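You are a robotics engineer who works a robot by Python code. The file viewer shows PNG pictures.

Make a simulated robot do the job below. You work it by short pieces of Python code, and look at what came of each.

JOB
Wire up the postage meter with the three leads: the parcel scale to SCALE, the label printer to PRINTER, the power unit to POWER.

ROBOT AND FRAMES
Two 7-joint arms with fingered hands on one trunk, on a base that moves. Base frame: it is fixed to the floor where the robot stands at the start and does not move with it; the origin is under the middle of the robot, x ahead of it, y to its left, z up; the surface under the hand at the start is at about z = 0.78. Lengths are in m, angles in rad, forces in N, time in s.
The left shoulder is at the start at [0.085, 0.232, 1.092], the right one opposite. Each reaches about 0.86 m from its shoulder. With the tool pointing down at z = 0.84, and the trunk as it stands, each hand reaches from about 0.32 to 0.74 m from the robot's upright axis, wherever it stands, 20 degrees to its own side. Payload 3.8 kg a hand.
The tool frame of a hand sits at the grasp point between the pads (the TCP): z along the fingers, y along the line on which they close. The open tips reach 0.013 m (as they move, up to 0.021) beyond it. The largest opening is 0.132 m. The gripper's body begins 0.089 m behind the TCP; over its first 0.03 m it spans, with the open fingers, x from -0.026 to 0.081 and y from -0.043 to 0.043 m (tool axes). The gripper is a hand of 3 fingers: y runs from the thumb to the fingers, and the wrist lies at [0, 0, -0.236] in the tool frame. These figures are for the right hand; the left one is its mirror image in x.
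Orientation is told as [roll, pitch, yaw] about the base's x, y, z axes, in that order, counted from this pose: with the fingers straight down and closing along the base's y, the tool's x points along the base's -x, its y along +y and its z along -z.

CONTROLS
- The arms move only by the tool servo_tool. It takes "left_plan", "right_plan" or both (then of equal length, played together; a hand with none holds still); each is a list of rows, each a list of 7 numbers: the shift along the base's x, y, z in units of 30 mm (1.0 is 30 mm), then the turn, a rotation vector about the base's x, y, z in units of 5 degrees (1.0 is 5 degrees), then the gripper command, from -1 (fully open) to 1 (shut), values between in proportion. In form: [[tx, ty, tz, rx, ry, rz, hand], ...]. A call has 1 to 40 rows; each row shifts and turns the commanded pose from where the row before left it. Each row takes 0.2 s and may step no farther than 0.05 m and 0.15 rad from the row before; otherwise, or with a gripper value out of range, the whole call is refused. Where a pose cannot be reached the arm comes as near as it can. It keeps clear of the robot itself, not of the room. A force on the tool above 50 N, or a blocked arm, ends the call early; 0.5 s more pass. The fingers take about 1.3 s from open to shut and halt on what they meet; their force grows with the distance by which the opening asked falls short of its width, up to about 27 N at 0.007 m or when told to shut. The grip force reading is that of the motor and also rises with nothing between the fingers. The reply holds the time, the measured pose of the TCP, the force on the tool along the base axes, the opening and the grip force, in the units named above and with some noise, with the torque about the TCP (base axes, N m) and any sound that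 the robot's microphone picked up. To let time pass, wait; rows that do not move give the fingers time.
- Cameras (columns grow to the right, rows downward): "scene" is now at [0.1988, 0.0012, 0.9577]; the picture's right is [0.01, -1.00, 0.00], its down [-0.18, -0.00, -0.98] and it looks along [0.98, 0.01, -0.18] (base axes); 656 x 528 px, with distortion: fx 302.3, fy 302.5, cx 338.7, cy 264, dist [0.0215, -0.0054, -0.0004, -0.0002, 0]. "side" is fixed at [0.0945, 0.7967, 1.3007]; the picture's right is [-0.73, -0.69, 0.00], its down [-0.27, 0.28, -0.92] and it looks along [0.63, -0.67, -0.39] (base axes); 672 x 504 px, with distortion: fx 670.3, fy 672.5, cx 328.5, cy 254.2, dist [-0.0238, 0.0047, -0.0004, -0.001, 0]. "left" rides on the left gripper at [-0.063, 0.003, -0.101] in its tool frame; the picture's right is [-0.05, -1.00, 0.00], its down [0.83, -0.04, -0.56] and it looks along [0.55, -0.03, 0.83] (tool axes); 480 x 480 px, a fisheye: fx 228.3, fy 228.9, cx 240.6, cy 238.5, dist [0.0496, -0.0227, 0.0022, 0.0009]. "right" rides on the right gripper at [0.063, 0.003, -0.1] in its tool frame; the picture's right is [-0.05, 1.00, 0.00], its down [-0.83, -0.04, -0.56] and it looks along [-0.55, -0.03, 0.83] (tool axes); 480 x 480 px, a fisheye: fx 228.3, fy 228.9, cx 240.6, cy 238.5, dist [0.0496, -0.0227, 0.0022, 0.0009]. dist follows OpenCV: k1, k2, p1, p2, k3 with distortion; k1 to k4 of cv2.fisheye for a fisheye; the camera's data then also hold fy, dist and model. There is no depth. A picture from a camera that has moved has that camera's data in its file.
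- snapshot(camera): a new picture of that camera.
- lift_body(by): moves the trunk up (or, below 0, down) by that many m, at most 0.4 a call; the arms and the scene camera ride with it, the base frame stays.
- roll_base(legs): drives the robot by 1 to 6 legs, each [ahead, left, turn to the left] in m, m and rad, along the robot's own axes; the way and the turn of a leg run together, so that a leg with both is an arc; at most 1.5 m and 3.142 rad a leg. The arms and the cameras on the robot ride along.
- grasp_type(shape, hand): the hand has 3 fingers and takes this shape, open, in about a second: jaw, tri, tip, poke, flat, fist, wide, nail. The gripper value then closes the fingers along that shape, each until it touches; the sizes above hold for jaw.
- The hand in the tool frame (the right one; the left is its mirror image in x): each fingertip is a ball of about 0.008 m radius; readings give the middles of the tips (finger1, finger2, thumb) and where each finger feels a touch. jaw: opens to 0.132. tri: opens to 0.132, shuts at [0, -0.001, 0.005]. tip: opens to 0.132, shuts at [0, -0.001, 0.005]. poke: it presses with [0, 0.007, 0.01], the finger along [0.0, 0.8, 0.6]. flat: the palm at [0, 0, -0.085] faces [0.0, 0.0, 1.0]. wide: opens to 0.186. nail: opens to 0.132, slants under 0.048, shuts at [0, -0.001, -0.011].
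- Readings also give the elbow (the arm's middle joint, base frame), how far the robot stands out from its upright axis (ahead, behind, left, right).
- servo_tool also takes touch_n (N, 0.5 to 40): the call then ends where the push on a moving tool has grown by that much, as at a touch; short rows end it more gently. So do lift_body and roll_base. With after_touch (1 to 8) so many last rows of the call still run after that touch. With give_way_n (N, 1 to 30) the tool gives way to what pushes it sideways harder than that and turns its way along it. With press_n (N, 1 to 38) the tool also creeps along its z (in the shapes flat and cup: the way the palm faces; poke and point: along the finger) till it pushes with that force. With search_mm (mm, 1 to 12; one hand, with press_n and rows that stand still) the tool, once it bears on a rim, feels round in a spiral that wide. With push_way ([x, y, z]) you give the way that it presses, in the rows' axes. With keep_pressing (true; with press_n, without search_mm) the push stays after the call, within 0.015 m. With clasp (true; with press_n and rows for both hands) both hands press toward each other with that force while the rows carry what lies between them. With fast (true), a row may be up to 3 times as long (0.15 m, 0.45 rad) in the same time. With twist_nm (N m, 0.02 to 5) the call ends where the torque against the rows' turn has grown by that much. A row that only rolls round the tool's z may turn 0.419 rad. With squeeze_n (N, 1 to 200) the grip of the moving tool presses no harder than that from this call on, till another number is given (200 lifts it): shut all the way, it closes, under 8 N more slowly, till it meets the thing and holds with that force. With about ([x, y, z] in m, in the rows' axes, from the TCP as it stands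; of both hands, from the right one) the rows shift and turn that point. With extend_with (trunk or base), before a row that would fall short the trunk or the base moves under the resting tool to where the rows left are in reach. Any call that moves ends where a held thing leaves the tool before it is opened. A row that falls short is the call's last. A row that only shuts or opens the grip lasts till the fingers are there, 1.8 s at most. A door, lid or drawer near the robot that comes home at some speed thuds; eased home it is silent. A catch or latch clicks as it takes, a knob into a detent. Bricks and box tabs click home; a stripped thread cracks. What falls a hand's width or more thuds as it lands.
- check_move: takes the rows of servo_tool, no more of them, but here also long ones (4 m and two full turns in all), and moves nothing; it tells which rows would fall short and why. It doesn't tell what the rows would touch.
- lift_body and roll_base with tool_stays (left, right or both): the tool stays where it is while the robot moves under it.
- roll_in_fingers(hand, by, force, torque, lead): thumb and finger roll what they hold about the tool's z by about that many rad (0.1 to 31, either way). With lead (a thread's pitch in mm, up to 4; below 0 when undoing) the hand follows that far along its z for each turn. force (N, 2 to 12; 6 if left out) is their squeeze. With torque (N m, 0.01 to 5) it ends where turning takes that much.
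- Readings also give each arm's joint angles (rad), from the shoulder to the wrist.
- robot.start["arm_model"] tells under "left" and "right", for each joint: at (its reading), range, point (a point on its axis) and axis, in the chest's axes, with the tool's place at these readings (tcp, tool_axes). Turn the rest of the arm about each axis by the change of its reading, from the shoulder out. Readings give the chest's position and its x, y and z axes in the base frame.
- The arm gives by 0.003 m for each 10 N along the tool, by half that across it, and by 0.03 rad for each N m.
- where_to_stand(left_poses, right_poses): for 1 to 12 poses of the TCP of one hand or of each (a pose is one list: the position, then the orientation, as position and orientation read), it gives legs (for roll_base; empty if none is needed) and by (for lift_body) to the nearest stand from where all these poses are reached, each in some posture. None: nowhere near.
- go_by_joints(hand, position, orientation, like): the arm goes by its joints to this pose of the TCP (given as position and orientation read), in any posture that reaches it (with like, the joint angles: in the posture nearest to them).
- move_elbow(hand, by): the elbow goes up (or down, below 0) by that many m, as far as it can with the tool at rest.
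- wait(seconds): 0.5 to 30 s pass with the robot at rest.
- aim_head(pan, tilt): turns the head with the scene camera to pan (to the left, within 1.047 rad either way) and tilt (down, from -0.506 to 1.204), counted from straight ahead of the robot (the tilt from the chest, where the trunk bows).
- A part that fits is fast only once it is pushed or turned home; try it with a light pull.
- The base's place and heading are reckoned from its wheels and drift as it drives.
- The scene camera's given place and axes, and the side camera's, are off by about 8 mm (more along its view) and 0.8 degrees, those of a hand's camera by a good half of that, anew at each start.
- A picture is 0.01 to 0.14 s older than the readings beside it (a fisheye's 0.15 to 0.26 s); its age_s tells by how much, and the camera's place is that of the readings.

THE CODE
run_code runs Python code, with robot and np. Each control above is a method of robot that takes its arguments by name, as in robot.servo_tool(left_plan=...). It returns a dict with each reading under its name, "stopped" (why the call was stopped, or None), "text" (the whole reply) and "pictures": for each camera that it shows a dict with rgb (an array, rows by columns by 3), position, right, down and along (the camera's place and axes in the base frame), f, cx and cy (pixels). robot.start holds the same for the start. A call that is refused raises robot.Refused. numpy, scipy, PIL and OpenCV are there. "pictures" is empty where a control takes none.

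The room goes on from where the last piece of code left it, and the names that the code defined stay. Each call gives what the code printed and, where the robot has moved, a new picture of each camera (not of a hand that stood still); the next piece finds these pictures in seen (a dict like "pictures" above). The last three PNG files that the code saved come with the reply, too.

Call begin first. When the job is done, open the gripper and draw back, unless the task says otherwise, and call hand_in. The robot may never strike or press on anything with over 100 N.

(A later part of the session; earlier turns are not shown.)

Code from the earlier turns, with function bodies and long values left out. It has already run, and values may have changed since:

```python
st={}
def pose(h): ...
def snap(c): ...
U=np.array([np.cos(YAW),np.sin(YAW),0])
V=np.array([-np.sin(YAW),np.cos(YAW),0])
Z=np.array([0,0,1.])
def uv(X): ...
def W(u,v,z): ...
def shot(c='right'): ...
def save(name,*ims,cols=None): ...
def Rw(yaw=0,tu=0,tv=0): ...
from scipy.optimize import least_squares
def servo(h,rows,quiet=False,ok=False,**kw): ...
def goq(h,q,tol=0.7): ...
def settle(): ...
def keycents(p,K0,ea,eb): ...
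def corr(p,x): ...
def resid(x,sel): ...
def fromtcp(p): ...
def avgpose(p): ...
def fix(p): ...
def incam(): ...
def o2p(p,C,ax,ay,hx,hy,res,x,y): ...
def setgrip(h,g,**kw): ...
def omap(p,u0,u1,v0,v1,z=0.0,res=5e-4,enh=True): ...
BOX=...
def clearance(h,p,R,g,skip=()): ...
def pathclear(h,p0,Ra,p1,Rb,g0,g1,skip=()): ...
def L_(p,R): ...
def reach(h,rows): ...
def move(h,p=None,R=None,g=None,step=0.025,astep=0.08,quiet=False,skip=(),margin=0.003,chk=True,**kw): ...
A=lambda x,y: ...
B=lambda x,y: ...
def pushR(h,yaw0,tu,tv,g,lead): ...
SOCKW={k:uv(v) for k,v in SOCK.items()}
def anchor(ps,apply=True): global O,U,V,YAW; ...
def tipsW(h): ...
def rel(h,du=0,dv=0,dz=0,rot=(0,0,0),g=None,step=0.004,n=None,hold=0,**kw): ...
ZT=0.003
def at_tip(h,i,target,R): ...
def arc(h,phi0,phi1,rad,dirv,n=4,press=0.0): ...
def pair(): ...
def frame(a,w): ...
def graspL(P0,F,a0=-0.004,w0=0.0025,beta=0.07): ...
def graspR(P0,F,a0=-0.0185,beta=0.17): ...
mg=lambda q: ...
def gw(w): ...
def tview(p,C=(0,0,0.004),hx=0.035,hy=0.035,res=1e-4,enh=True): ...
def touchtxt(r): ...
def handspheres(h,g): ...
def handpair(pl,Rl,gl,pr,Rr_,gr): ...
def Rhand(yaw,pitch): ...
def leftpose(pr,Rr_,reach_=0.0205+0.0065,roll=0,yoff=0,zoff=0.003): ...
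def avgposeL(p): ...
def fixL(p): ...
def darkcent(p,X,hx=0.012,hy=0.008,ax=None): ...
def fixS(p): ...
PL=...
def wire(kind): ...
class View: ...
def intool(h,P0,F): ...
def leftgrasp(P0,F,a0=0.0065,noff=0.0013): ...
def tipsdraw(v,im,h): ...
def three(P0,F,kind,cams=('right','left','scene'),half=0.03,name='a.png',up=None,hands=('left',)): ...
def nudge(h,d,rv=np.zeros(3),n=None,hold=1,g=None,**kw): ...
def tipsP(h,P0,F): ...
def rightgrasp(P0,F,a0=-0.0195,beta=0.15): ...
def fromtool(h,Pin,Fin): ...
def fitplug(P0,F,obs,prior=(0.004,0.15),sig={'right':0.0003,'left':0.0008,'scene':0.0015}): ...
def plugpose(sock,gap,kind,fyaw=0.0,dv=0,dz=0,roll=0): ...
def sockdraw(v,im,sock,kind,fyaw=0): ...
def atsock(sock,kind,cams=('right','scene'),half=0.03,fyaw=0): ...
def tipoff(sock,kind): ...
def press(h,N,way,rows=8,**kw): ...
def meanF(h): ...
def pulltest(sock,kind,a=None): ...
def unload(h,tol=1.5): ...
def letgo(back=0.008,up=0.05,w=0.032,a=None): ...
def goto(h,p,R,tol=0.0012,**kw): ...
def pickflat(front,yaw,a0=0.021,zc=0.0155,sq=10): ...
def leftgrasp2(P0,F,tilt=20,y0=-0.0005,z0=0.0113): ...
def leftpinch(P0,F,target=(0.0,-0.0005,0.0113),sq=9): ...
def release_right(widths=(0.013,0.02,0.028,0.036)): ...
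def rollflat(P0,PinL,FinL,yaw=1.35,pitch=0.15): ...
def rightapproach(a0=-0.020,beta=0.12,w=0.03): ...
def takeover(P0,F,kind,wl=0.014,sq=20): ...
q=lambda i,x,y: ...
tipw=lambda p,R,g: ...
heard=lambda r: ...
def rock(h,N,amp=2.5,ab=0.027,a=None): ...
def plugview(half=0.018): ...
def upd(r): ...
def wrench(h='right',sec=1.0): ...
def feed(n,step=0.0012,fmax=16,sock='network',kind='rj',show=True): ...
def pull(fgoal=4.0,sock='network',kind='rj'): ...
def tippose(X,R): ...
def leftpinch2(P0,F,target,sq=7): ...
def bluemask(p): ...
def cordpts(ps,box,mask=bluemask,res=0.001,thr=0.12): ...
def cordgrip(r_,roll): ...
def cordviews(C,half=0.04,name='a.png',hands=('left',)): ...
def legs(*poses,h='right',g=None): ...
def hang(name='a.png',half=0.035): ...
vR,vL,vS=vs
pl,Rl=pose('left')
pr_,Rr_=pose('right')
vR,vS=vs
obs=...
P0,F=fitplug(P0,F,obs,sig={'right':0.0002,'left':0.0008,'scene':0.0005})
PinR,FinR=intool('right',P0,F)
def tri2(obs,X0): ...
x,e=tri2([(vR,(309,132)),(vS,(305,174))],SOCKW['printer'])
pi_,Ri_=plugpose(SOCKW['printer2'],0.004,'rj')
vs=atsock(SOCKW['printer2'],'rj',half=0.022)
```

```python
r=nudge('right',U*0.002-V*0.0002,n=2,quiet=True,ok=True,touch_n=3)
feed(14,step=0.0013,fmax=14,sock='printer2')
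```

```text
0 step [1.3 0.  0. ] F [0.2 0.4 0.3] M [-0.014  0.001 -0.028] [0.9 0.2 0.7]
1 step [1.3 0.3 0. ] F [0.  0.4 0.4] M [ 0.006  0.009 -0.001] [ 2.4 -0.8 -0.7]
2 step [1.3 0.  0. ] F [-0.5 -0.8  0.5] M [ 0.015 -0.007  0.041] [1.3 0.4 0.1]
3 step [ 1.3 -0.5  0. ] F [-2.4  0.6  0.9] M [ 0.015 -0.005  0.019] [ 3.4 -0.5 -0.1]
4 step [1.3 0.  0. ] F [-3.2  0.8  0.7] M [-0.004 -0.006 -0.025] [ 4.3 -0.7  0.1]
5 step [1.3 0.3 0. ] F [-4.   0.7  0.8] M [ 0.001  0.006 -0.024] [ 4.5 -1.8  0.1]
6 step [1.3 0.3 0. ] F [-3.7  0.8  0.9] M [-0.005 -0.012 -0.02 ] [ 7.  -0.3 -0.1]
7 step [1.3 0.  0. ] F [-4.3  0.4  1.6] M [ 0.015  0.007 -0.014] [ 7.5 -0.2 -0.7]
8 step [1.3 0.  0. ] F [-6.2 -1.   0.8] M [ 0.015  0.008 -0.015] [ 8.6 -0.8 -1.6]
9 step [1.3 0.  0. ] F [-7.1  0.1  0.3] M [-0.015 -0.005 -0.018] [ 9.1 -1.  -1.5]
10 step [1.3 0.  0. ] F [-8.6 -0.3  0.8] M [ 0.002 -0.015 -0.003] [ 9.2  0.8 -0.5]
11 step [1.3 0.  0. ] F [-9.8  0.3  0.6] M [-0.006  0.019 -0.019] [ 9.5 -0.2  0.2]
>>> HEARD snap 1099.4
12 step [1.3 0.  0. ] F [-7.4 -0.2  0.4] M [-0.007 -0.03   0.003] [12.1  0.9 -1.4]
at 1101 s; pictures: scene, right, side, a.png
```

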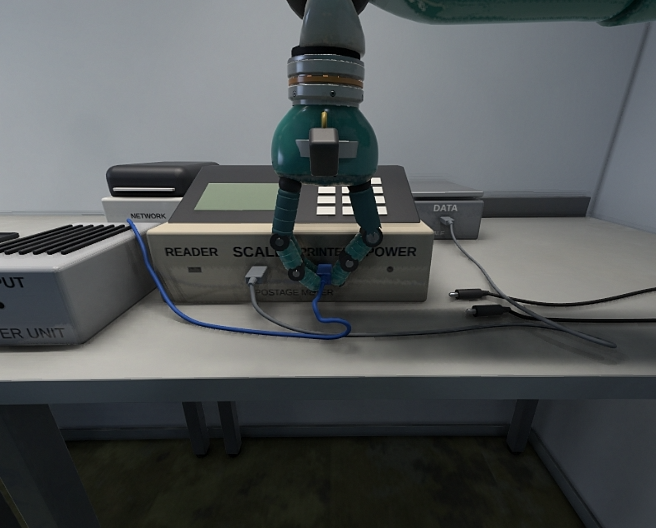

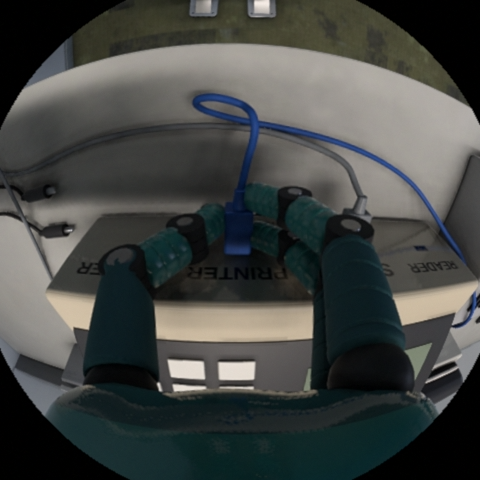

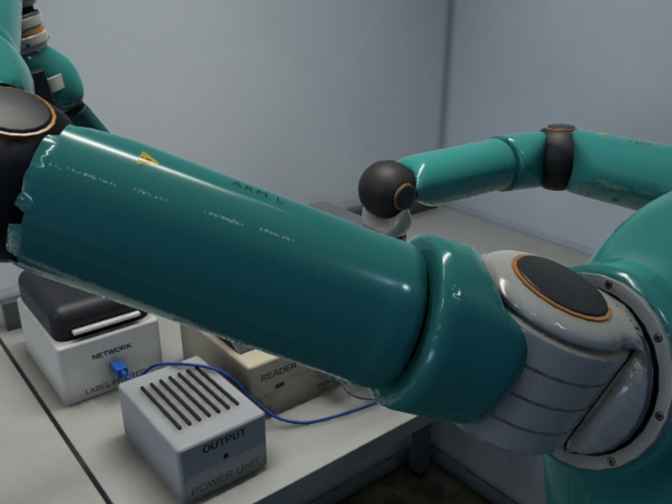

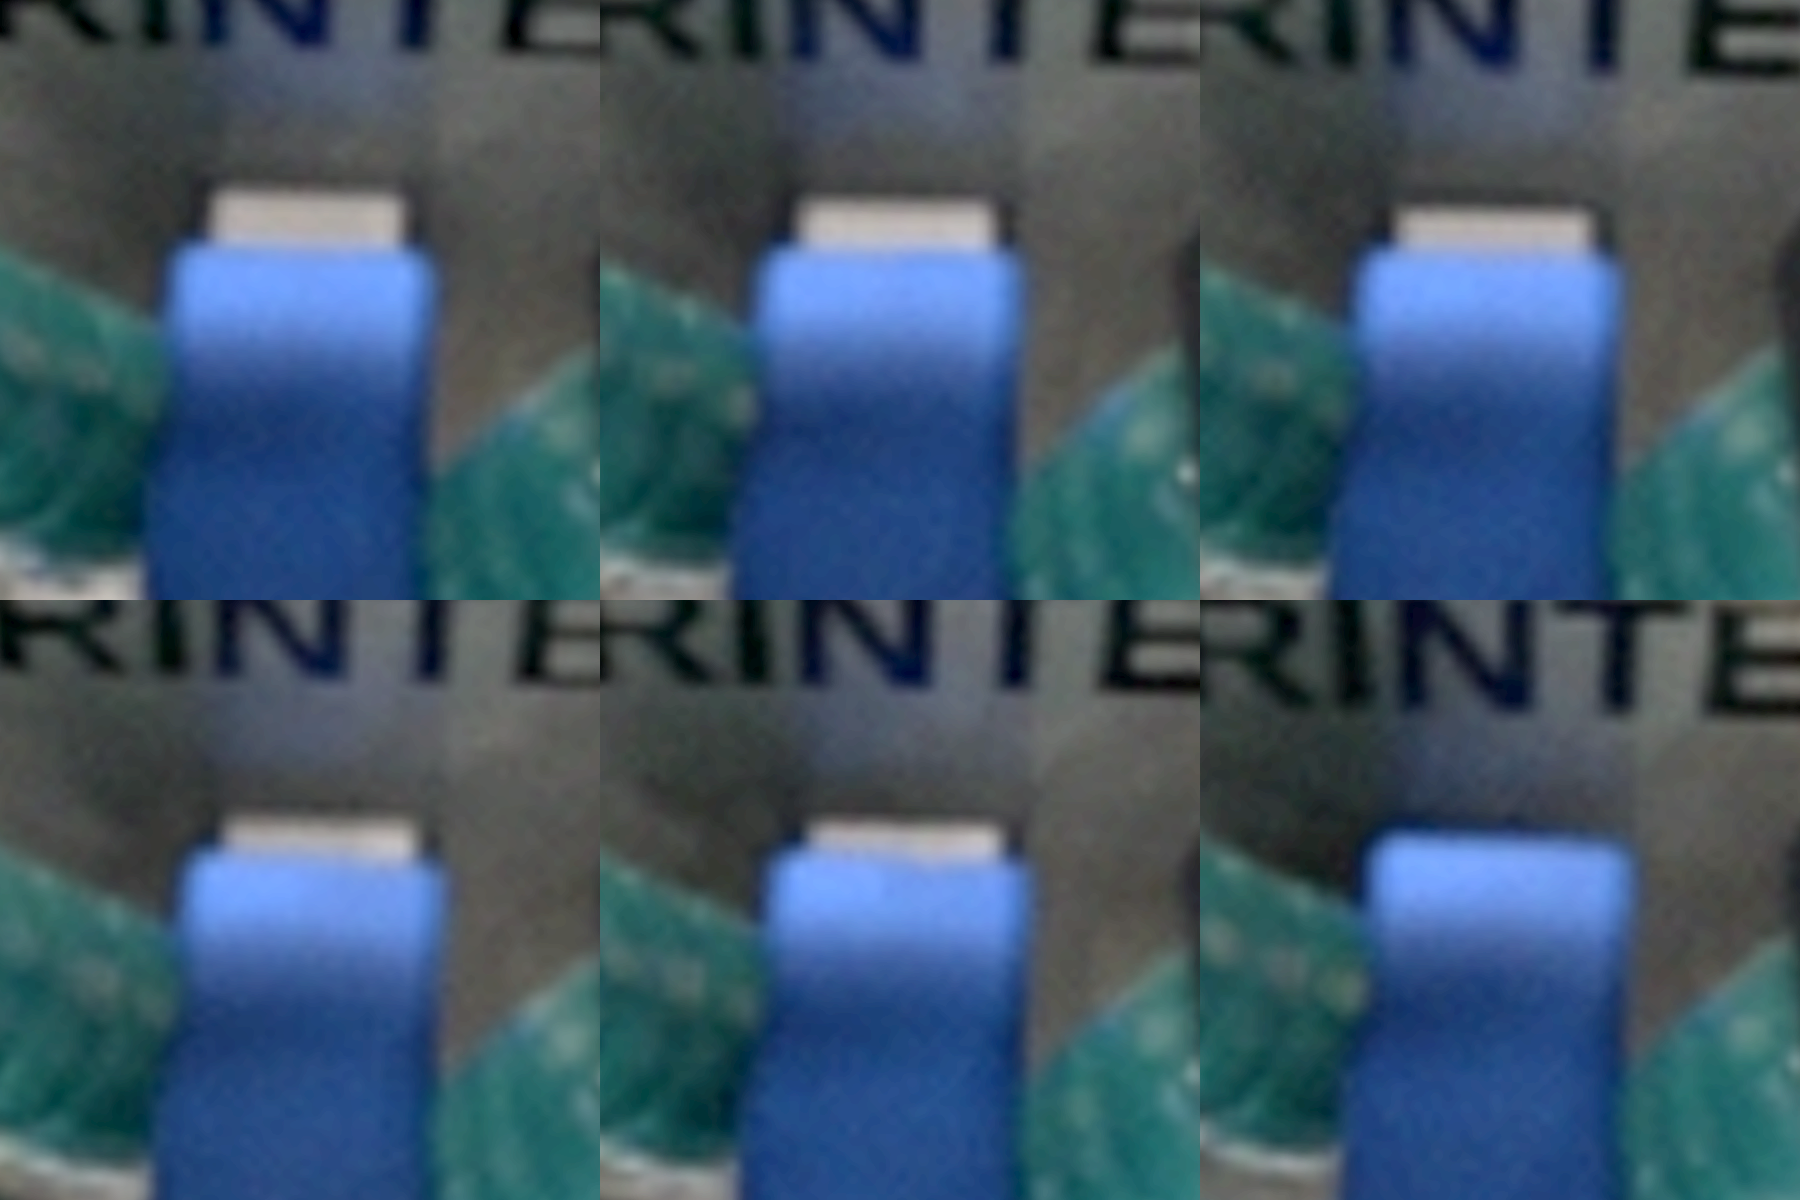

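```python
import inspect
feed(2,fmax=10,sock='printer2',show=False)
pull(3.8,sock='printer2')
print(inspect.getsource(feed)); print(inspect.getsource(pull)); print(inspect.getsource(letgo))
```

```text
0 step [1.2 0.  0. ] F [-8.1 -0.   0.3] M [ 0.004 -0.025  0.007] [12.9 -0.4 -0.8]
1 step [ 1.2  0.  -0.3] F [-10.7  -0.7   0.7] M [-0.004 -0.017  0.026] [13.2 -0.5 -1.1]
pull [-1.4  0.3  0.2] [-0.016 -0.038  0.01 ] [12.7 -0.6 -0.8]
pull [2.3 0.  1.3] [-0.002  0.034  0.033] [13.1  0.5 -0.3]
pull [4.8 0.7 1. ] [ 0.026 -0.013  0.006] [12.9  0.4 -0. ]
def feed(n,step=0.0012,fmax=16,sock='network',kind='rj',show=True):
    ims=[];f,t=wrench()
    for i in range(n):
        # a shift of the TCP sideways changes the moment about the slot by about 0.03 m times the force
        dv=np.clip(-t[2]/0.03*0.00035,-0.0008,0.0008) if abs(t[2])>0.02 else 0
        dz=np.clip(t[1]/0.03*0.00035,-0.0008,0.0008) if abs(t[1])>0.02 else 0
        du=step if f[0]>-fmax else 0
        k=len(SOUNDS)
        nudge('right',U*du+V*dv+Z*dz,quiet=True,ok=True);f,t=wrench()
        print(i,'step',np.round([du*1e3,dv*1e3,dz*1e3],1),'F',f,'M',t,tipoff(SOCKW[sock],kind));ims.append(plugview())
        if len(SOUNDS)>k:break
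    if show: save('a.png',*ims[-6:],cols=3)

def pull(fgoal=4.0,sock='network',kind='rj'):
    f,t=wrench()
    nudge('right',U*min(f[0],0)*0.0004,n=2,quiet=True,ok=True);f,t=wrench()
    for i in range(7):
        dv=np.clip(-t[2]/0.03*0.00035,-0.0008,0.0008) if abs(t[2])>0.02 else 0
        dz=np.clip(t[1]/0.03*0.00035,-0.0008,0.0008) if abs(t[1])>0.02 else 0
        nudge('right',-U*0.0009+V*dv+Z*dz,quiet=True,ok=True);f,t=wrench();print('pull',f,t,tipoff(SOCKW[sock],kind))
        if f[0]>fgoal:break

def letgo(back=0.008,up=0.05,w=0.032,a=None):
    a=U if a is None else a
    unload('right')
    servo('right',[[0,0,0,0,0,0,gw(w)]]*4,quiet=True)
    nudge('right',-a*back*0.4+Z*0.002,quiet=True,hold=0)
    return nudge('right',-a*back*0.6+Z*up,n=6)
at 1116 s; pictures: scene, side
```

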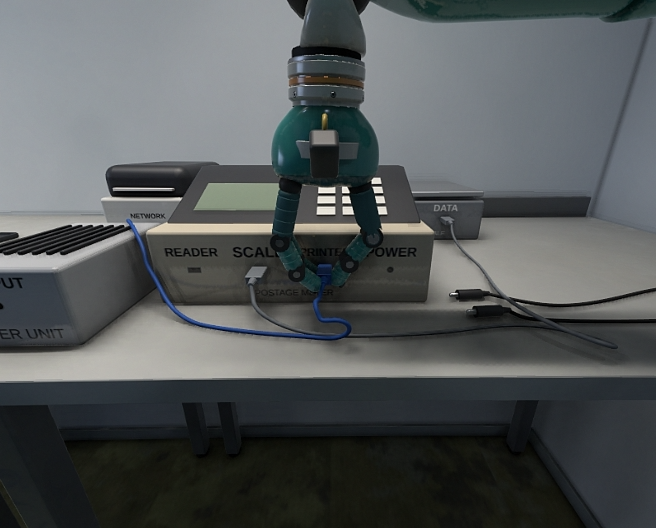

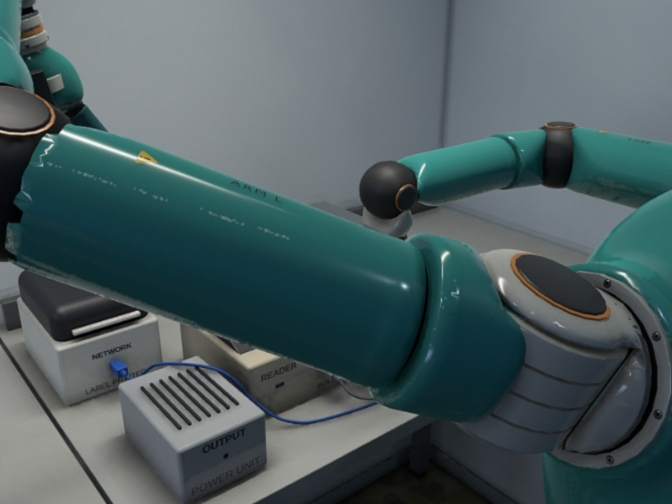

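```python
nudge('right',U*0.003,n=2,ok=True)
feed(2,fmax=7,sock='printer2',show=False)
letgo()
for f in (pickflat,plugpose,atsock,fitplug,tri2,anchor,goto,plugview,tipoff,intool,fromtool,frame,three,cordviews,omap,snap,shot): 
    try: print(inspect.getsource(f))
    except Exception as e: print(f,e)
print(PL); print(BOX); print(SOCKW)
```

```text
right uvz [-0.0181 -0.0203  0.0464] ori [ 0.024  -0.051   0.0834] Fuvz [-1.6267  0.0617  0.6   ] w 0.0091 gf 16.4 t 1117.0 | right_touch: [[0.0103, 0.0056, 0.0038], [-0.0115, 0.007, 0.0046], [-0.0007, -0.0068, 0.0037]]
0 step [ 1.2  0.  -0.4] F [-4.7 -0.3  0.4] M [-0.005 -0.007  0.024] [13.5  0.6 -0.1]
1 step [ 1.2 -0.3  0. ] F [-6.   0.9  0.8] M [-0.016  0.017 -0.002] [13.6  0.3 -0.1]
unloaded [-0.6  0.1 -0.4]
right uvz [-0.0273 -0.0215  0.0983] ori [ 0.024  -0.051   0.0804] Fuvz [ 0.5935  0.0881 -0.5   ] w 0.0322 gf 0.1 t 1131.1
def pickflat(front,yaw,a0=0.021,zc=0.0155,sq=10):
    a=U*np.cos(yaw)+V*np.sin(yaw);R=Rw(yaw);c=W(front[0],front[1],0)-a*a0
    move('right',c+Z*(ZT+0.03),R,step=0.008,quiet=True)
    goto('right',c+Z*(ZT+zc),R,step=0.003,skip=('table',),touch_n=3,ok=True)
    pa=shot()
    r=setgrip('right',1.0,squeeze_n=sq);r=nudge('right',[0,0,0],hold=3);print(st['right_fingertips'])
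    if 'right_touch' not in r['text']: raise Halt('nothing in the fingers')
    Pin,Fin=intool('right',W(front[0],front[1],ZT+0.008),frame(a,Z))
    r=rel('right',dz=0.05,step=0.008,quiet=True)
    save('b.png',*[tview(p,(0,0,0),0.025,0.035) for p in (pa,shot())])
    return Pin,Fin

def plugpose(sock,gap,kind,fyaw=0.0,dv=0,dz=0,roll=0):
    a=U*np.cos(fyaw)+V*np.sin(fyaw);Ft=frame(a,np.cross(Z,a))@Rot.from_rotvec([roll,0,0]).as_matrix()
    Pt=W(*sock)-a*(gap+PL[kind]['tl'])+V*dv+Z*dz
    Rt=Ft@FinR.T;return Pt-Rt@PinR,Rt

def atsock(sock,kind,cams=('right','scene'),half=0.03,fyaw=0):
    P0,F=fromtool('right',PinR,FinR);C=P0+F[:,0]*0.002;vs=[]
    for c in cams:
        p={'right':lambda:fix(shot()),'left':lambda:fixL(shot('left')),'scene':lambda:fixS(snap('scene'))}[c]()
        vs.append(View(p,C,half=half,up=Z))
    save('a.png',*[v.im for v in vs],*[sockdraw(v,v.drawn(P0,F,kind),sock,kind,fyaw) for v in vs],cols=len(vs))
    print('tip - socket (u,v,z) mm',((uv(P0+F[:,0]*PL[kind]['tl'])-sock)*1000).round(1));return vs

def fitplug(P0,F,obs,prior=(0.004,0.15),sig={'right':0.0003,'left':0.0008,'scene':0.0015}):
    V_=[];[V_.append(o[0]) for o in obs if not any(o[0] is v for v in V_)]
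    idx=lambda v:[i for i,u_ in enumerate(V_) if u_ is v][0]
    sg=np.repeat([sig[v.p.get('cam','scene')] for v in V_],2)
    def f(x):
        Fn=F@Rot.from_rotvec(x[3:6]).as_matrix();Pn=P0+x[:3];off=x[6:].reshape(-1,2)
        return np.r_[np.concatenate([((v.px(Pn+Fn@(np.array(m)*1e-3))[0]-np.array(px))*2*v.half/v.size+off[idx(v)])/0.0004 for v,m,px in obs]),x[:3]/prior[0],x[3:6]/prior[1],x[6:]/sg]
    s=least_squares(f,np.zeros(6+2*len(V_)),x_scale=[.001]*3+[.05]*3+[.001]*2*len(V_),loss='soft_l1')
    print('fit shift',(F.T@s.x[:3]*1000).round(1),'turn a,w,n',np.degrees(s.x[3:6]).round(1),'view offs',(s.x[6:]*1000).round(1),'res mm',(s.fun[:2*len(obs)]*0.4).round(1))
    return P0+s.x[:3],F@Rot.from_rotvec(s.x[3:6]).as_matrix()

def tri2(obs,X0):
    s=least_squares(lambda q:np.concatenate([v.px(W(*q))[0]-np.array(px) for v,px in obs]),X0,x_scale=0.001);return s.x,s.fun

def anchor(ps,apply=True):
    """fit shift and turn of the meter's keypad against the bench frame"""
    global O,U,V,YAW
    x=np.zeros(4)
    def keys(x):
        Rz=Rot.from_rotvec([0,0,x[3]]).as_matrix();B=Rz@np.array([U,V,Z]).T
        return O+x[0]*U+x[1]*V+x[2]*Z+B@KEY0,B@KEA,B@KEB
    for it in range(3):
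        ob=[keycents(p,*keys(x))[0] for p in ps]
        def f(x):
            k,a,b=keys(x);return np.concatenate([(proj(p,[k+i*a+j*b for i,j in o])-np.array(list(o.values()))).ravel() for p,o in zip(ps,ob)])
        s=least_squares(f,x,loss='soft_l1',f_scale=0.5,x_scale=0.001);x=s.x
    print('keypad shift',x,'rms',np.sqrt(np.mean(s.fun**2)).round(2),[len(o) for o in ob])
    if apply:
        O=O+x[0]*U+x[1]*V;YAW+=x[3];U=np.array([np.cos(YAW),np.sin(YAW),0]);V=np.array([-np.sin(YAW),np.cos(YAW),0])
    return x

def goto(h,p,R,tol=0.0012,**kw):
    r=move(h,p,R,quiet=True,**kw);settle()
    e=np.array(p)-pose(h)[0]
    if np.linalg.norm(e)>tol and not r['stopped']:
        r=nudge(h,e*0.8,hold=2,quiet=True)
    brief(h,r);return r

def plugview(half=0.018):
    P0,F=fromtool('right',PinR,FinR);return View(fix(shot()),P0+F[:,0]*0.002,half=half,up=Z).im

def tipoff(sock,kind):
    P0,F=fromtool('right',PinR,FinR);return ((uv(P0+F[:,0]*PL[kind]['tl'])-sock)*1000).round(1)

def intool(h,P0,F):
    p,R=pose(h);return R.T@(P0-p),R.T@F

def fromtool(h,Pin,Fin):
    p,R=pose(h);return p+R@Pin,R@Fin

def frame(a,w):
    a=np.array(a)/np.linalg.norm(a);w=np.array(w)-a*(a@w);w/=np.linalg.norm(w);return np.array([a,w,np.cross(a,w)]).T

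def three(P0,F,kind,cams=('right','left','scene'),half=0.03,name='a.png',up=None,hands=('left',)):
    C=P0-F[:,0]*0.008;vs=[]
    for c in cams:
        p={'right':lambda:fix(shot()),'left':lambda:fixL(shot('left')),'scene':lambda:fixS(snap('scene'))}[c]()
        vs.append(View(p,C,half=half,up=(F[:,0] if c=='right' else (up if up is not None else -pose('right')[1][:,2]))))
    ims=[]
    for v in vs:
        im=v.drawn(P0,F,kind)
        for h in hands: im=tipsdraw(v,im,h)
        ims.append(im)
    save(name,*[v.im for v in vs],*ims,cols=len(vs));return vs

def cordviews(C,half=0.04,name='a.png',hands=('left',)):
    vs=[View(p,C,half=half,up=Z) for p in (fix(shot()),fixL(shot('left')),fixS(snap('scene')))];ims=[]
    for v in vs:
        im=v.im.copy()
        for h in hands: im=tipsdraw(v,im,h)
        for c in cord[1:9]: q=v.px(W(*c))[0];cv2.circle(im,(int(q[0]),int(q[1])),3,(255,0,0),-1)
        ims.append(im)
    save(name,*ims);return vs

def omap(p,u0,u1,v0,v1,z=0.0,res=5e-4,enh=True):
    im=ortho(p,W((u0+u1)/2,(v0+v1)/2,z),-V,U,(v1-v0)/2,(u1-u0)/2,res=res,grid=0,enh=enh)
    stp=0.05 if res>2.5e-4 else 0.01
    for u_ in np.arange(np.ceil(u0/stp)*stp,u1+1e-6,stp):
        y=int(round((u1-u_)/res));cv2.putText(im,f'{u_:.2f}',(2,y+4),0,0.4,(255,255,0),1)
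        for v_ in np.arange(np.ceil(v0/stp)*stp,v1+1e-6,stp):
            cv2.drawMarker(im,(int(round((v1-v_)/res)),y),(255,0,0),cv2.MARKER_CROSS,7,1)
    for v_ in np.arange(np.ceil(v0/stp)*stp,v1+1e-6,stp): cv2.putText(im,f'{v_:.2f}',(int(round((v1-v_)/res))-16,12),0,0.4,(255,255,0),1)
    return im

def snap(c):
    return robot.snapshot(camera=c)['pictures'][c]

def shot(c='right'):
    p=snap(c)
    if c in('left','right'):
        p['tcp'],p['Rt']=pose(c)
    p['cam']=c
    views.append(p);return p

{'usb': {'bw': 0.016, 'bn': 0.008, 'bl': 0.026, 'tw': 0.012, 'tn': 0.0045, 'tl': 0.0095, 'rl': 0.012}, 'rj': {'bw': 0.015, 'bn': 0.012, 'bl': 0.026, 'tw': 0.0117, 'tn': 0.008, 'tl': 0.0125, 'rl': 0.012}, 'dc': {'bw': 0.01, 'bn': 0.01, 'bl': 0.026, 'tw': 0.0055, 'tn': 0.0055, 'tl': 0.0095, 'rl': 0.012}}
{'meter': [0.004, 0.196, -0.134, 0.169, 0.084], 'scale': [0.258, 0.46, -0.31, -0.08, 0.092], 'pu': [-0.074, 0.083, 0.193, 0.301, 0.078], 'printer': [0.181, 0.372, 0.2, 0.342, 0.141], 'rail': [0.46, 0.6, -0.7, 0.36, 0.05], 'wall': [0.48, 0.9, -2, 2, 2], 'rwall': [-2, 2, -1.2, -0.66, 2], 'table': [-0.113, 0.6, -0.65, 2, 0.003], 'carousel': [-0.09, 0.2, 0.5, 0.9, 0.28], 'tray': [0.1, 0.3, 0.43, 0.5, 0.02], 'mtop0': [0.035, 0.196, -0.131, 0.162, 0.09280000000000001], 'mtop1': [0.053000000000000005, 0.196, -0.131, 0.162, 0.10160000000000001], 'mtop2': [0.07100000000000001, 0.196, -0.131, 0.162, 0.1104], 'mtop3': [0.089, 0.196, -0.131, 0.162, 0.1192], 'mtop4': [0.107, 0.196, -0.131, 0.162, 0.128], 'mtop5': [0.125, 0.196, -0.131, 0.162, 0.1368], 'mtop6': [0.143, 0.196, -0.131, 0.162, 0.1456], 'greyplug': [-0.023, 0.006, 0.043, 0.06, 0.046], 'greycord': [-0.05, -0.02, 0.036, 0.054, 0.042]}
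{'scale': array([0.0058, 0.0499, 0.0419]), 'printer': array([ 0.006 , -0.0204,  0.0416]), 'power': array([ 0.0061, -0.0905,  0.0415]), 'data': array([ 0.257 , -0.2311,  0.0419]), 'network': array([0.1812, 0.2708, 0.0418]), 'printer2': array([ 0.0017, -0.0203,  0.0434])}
at 1131 s; pictures: scene, right, side
```

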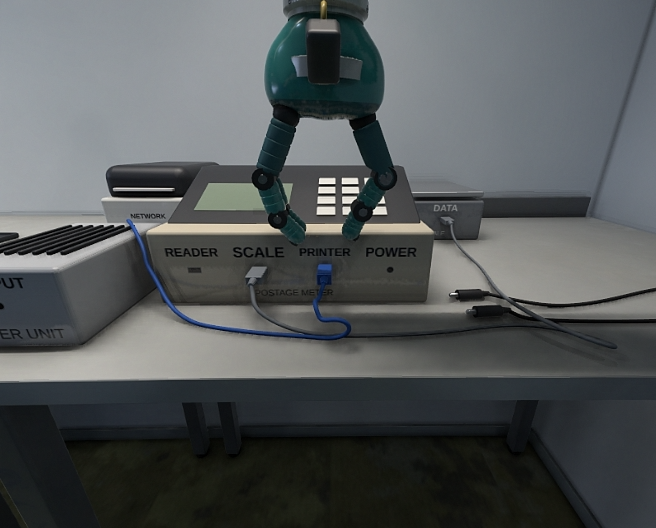

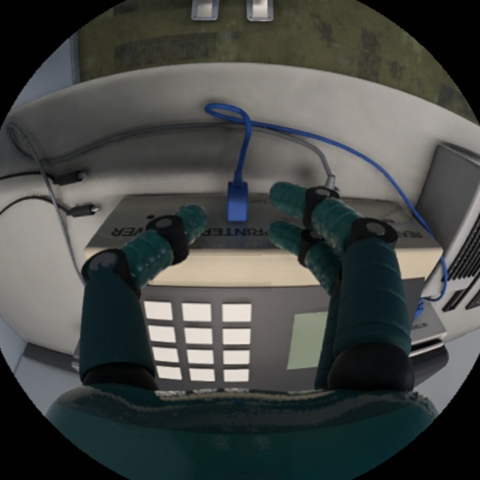

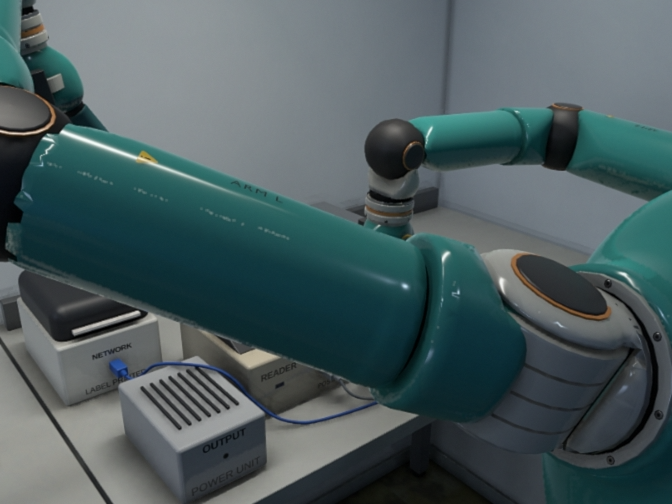

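```python
BOX['blueplug']=[-0.028,0.003,-0.029,-0.012,0.05];BOX['bluecord']=[-0.06,-0.025,-0.03,-0.012,0.046]
rel('right',dz=0.06,step=0.015,quiet=True)
setgrip('right',gw(0.09))
goto('right',W(-0.02,-0.05,0.17),Rw(0,0,-0.1));p1=fix(shot())
goto('right',W(0.04,-0.06,0.18),Rw(0.3));p2=fix(shot())
x=anchor([p1,p2],apply=False)
goto('right',W(0.0,-0.2,0.17),Rw(0));p3=fix(shot())
save('a.png',omap(p3,-0.12,0.2,-0.55,-0.05,z=0.006))
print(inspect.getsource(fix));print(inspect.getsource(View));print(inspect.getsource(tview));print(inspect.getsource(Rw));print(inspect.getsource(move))
```

```text
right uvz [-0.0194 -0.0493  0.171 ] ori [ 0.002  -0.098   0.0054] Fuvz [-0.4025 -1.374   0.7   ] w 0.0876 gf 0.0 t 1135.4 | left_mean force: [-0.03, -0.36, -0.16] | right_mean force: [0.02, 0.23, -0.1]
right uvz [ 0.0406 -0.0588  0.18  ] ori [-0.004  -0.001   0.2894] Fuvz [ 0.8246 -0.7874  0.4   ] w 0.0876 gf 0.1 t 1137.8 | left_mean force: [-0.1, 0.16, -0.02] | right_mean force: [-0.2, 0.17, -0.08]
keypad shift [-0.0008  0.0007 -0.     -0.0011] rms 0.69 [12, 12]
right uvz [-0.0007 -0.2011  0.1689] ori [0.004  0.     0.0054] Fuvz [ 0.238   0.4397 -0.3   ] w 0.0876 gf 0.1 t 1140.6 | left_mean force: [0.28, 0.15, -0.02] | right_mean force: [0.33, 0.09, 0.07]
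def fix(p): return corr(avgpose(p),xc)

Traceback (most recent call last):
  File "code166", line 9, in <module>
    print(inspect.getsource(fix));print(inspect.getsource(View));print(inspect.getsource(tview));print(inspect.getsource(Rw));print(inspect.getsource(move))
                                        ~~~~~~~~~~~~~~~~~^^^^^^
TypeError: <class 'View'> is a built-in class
at 1141 s; pictures: scene, right, side, a.png
```

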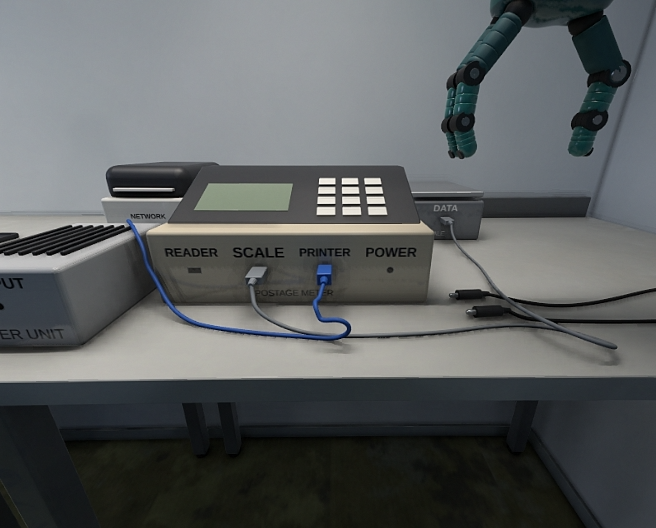

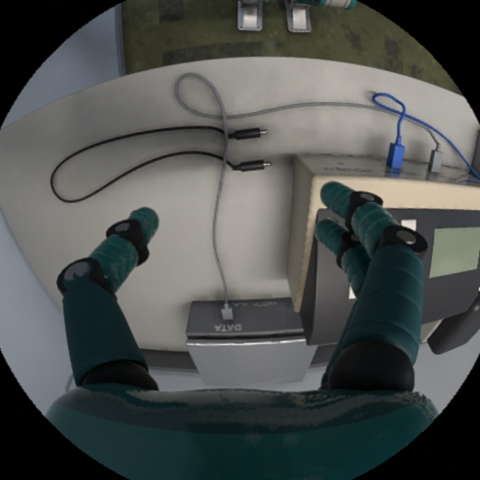

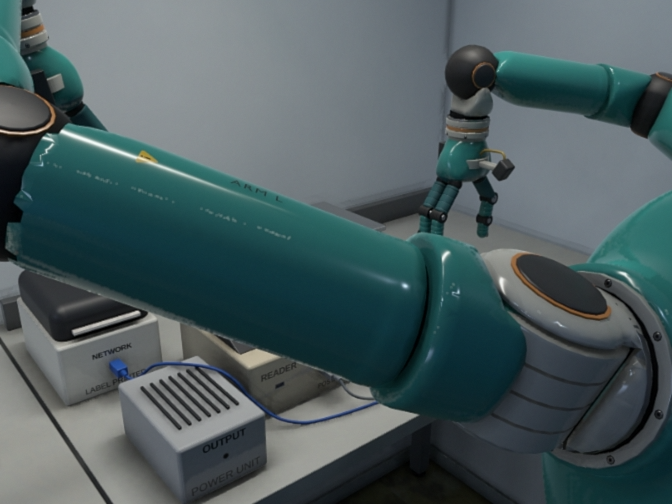

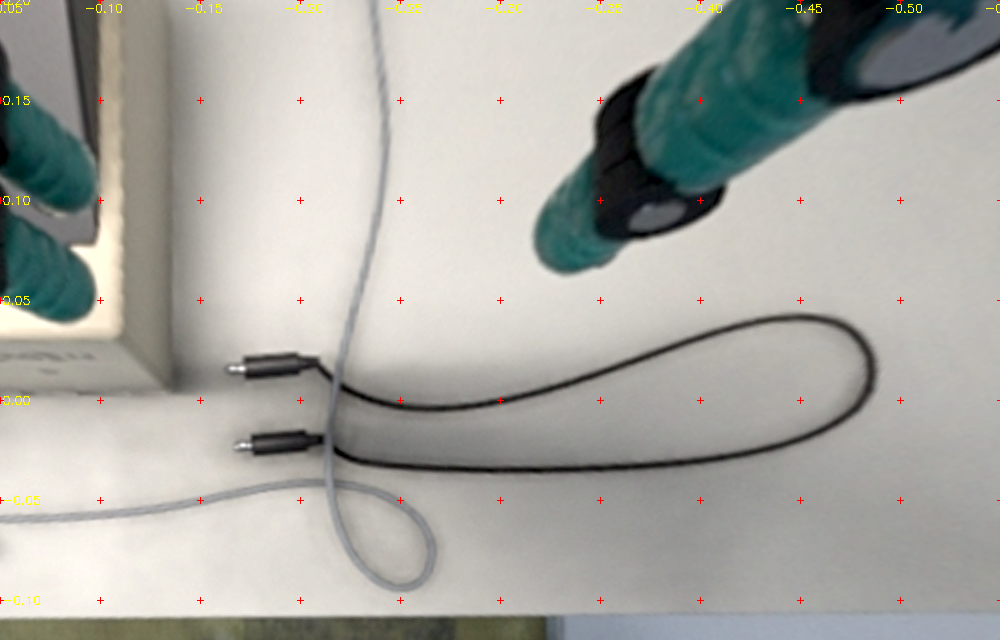

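```python
setgrip('right',gw(0.05))
goto('right',W(-0.02,-0.195,0.10),Rw(np.pi/2),step=0.015);p4=fix(shot())
goto('right',W(-0.02,-0.195,0.055),Rw(np.pi/2),step=0.01);p5=fix(shot())
save('a.png',omap(p4,-0.06,0.05,-0.25,-0.14,z=0.008,res=2e-4),omap(p5,-0.06,0.05,-0.25,-0.14,z=0.008,res=2e-4))
print(st['right_joints'] if 'right_joints' in st else st.keys())
```

```text
right uvz [-0.0215 -0.1936  0.0999] ori [-0.001  -0.003   1.5694] Fuvz [-0.238  -0.4397 -0.4   ] w 0.0508 gf 0.0 t 1147.6 | left_mean force: [0.41, -0.26, -0.26] | right_mean force: [-0.06, 0.03, 0.48]
right uvz [-0.019  -0.1959  0.0555] ori [-0.001  -0.003   1.5694] Fuvz [-0.095  -0.7218 -0.4   ] w 0.0508 gf 0.1 t 1150.2 | left_mean force: [0.08, -0.04, -0.26] | right_mean force: [-0.46, 0.21, 0.34]
dict_keys(['stopped', 'clock', 'left_position', 'left_orientation', 'left_ft_force', 'left_wrist_torque', 'left_gripper_width', 'left_finger_force', 'left_shape', 'left_fingertips', 'left_joint angles', 'left_elbow', 'right_position', 'right_orientation', 'right_ft_force', 'right_wrist_torque', 'right_gripper_width', 'right_finger_force', 'right_shape', 'right_fingertips', 'right_joint angles', 'right_elbow', 'trunk travel left (down, up)', 'robot x, y, heading', 'stands out', 'chest position', 'chest axes', 'head pan, tilt', "right joints allow a turn about the tool's z of", "left joints allow a turn about the tool's z of", 'left_mean force', 'right_mean force', 'right hand out of reach, approached as far as the arm can', 'right_touch', 'left hand out of reach, approached as far as the arm can', 'left_touch', 'stopped in row 4 (left hand)', 'stopped in row 7 (right hand)', 'stopped in row 6 (right hand)', 'stopped in row 17 (right hand)', 'stopped in row 12 (left hand)', 'stopped in row 8 (right hand)', 'the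 right tool went since the first touch', 'heard', 'stopped in row 5 (right hand)', 'stopped in row 5 (left hand)', 'stopped in row 4 (right hand)', 'left_still pressing with', 'stopped in row 7 (left hand)', 'stopped in row 3 (right hand)'])
at 1150 s; pictures: scene, right, side, a.png
```

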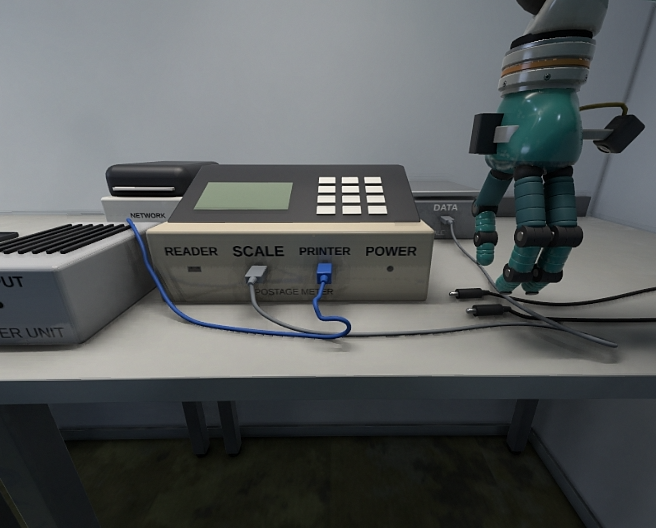

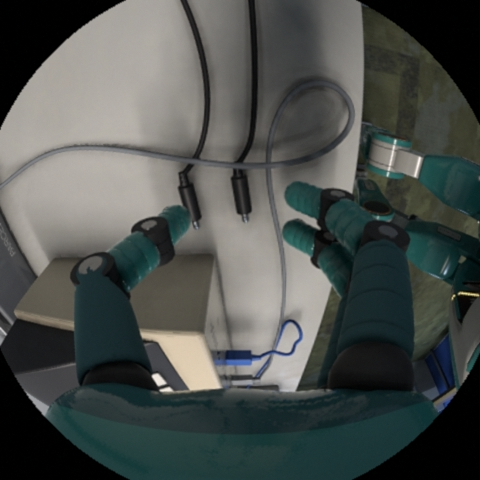

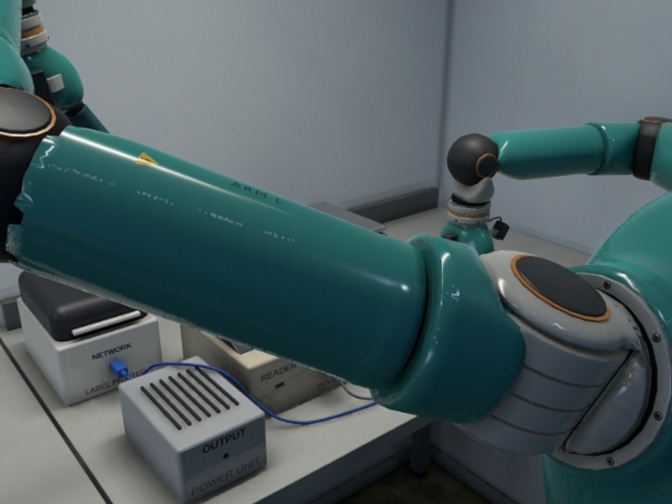

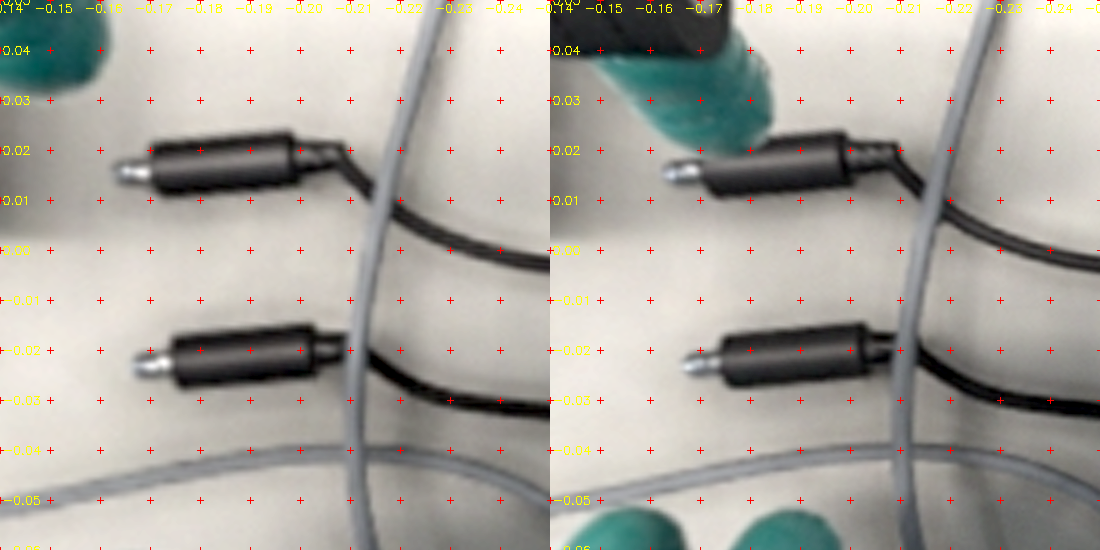

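```python
yaw=np.pi/2+0.083;a=U*np.cos(yaw)+V*np.sin(yaw);R=Rw(yaw);front=(-0.0221,-0.176)
setgrip('right',gw(0.017));nudge('right',[0,0,0],hold=2);print(st['right_fingertips'])
c=W(front[0],front[1],0)-a*0.008+U*0.002
goto('right',c+Z*(ZT+0.028),R,step=0.008,skip=('table',),tol=0.0006)
pa=shot();print(tipsW('right'))
save('a.png',tview(pa,(0,0,0.023),0.035,0.035))
```

```text
right uvz [-0.0189 -0.1957  0.0555] ori [-0.001  -0.003   1.5694] Fuvz [-0.7512  0.2928  0.2   ] w 0.0171 gf 0.0 t 1152.5 | left_mean force: [-0.1, 0.02, 0.2] | right_mean force: [-0.02, 0.08, -0.02]
[[0.0109, 0.0159, 0.0053], [-0.0119, 0.017, 0.005], [0.0001, -0.0174, 0.0039]]
right uvz [-0.0196 -0.1837  0.0306] ori [-0.001   0.007   1.6564] Fuvz [-1.0479  0.2488  0.7   ] w 0.0171 gf 0.0 t 1154.3
[[-0.0345 -0.196   0.0254]
 [-0.0375 -0.1733  0.0255]
 [-0.0022 -0.1823  0.0267]]
at 1154 s; pictures: scene, right, side, a.png
```

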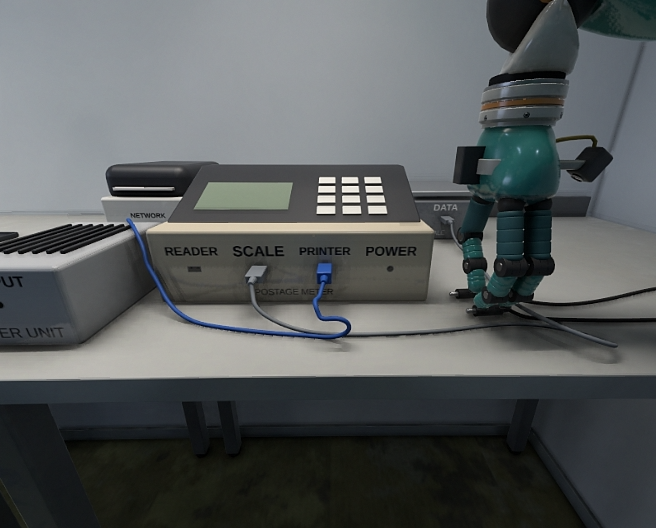

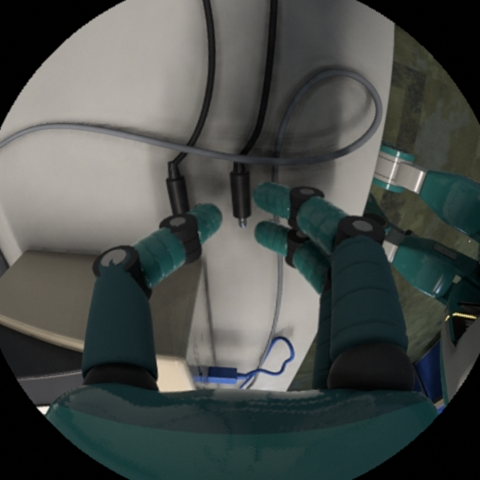

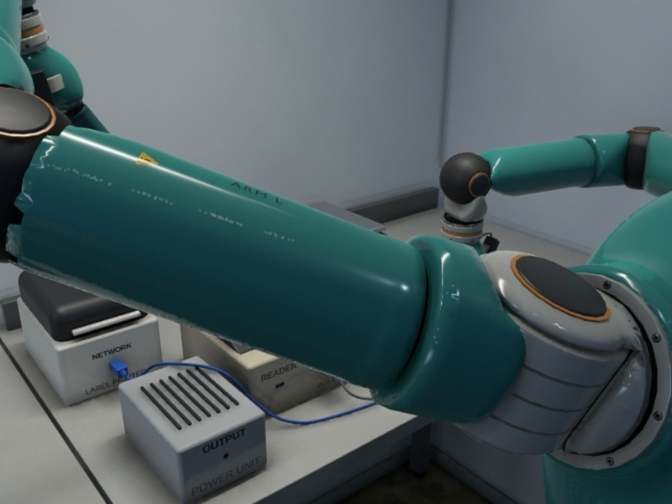

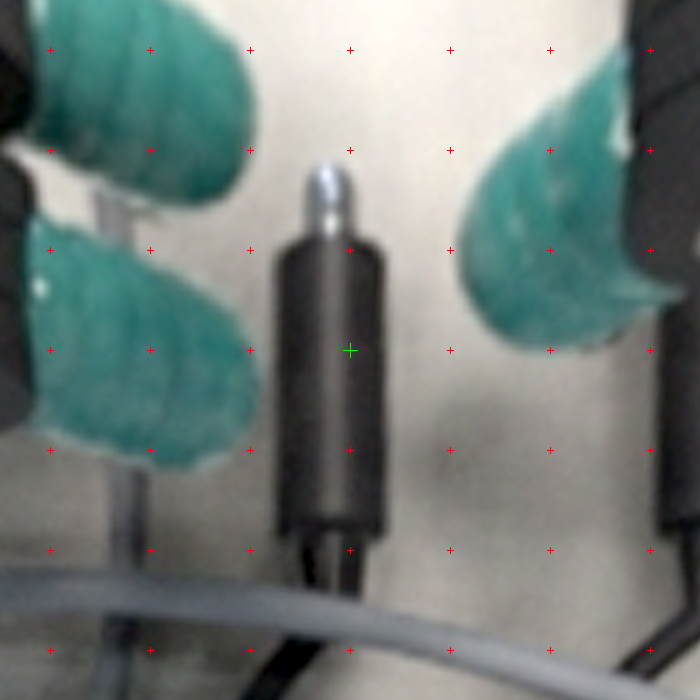

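```python
nudge('right',U*0.001,quiet=True)
r=nudge('right',-Z*0.0150,n=6,touch_n=2.5,ok=True,hold=2);print(r['stopped'],tipsW('right'))
pb=shot()
save('a.png',tview(pb,(0,0,0.008),0.035,0.035))
```

```text
right uvz [-0.0199 -0.1837  0.0154] ori [-0.001   0.007   1.6564] Fuvz [-0.7473 -0.4143 -0.3   ] w 0.0171 gf 0.1 t 1156.5 | left_mean force: [0.04, 0.63, 0.36] | right_mean force: [-0.34, 0.73, -0.03]
None [[-0.0348 -0.1959  0.0102]
 [-0.0378 -0.1733  0.0103]
 [-0.0025 -0.1823  0.0115]]
at 1157 s; pictures: scene, right, side, a.png
```

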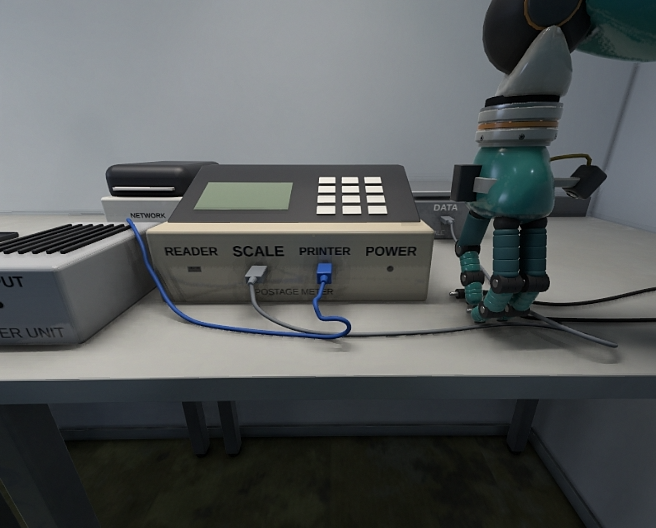

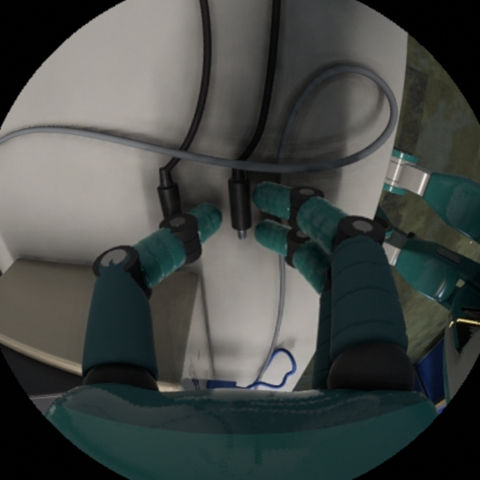

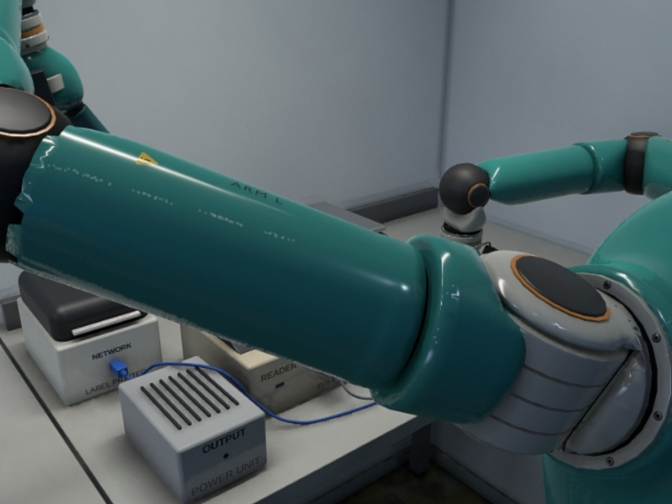

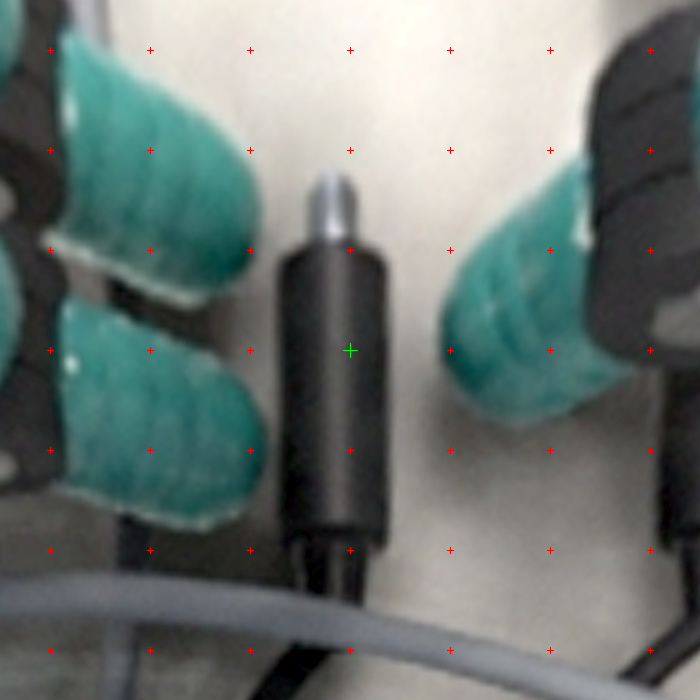

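```python
for i in range(5):
    nudge('right',-Z*0.0008,quiet=True,ok=True);f,t=wrench();print(uv(pose('right')[0]).round(4),f,st.get('right_touch') if 'right_touch' in robot.wait(seconds=0.5)['text'] else '')
    if f[2]>1.2:break
```

```text
[-0.0187 -0.1833  0.0145] [ 0.1 -0.2  0.1] 
[-0.0189 -0.1833  0.0143] [-0.  -0.8  2.5] [None, [-0.0136, 0.0149, 0.0144], None]
at 1162 s; pictures: scene, side
```

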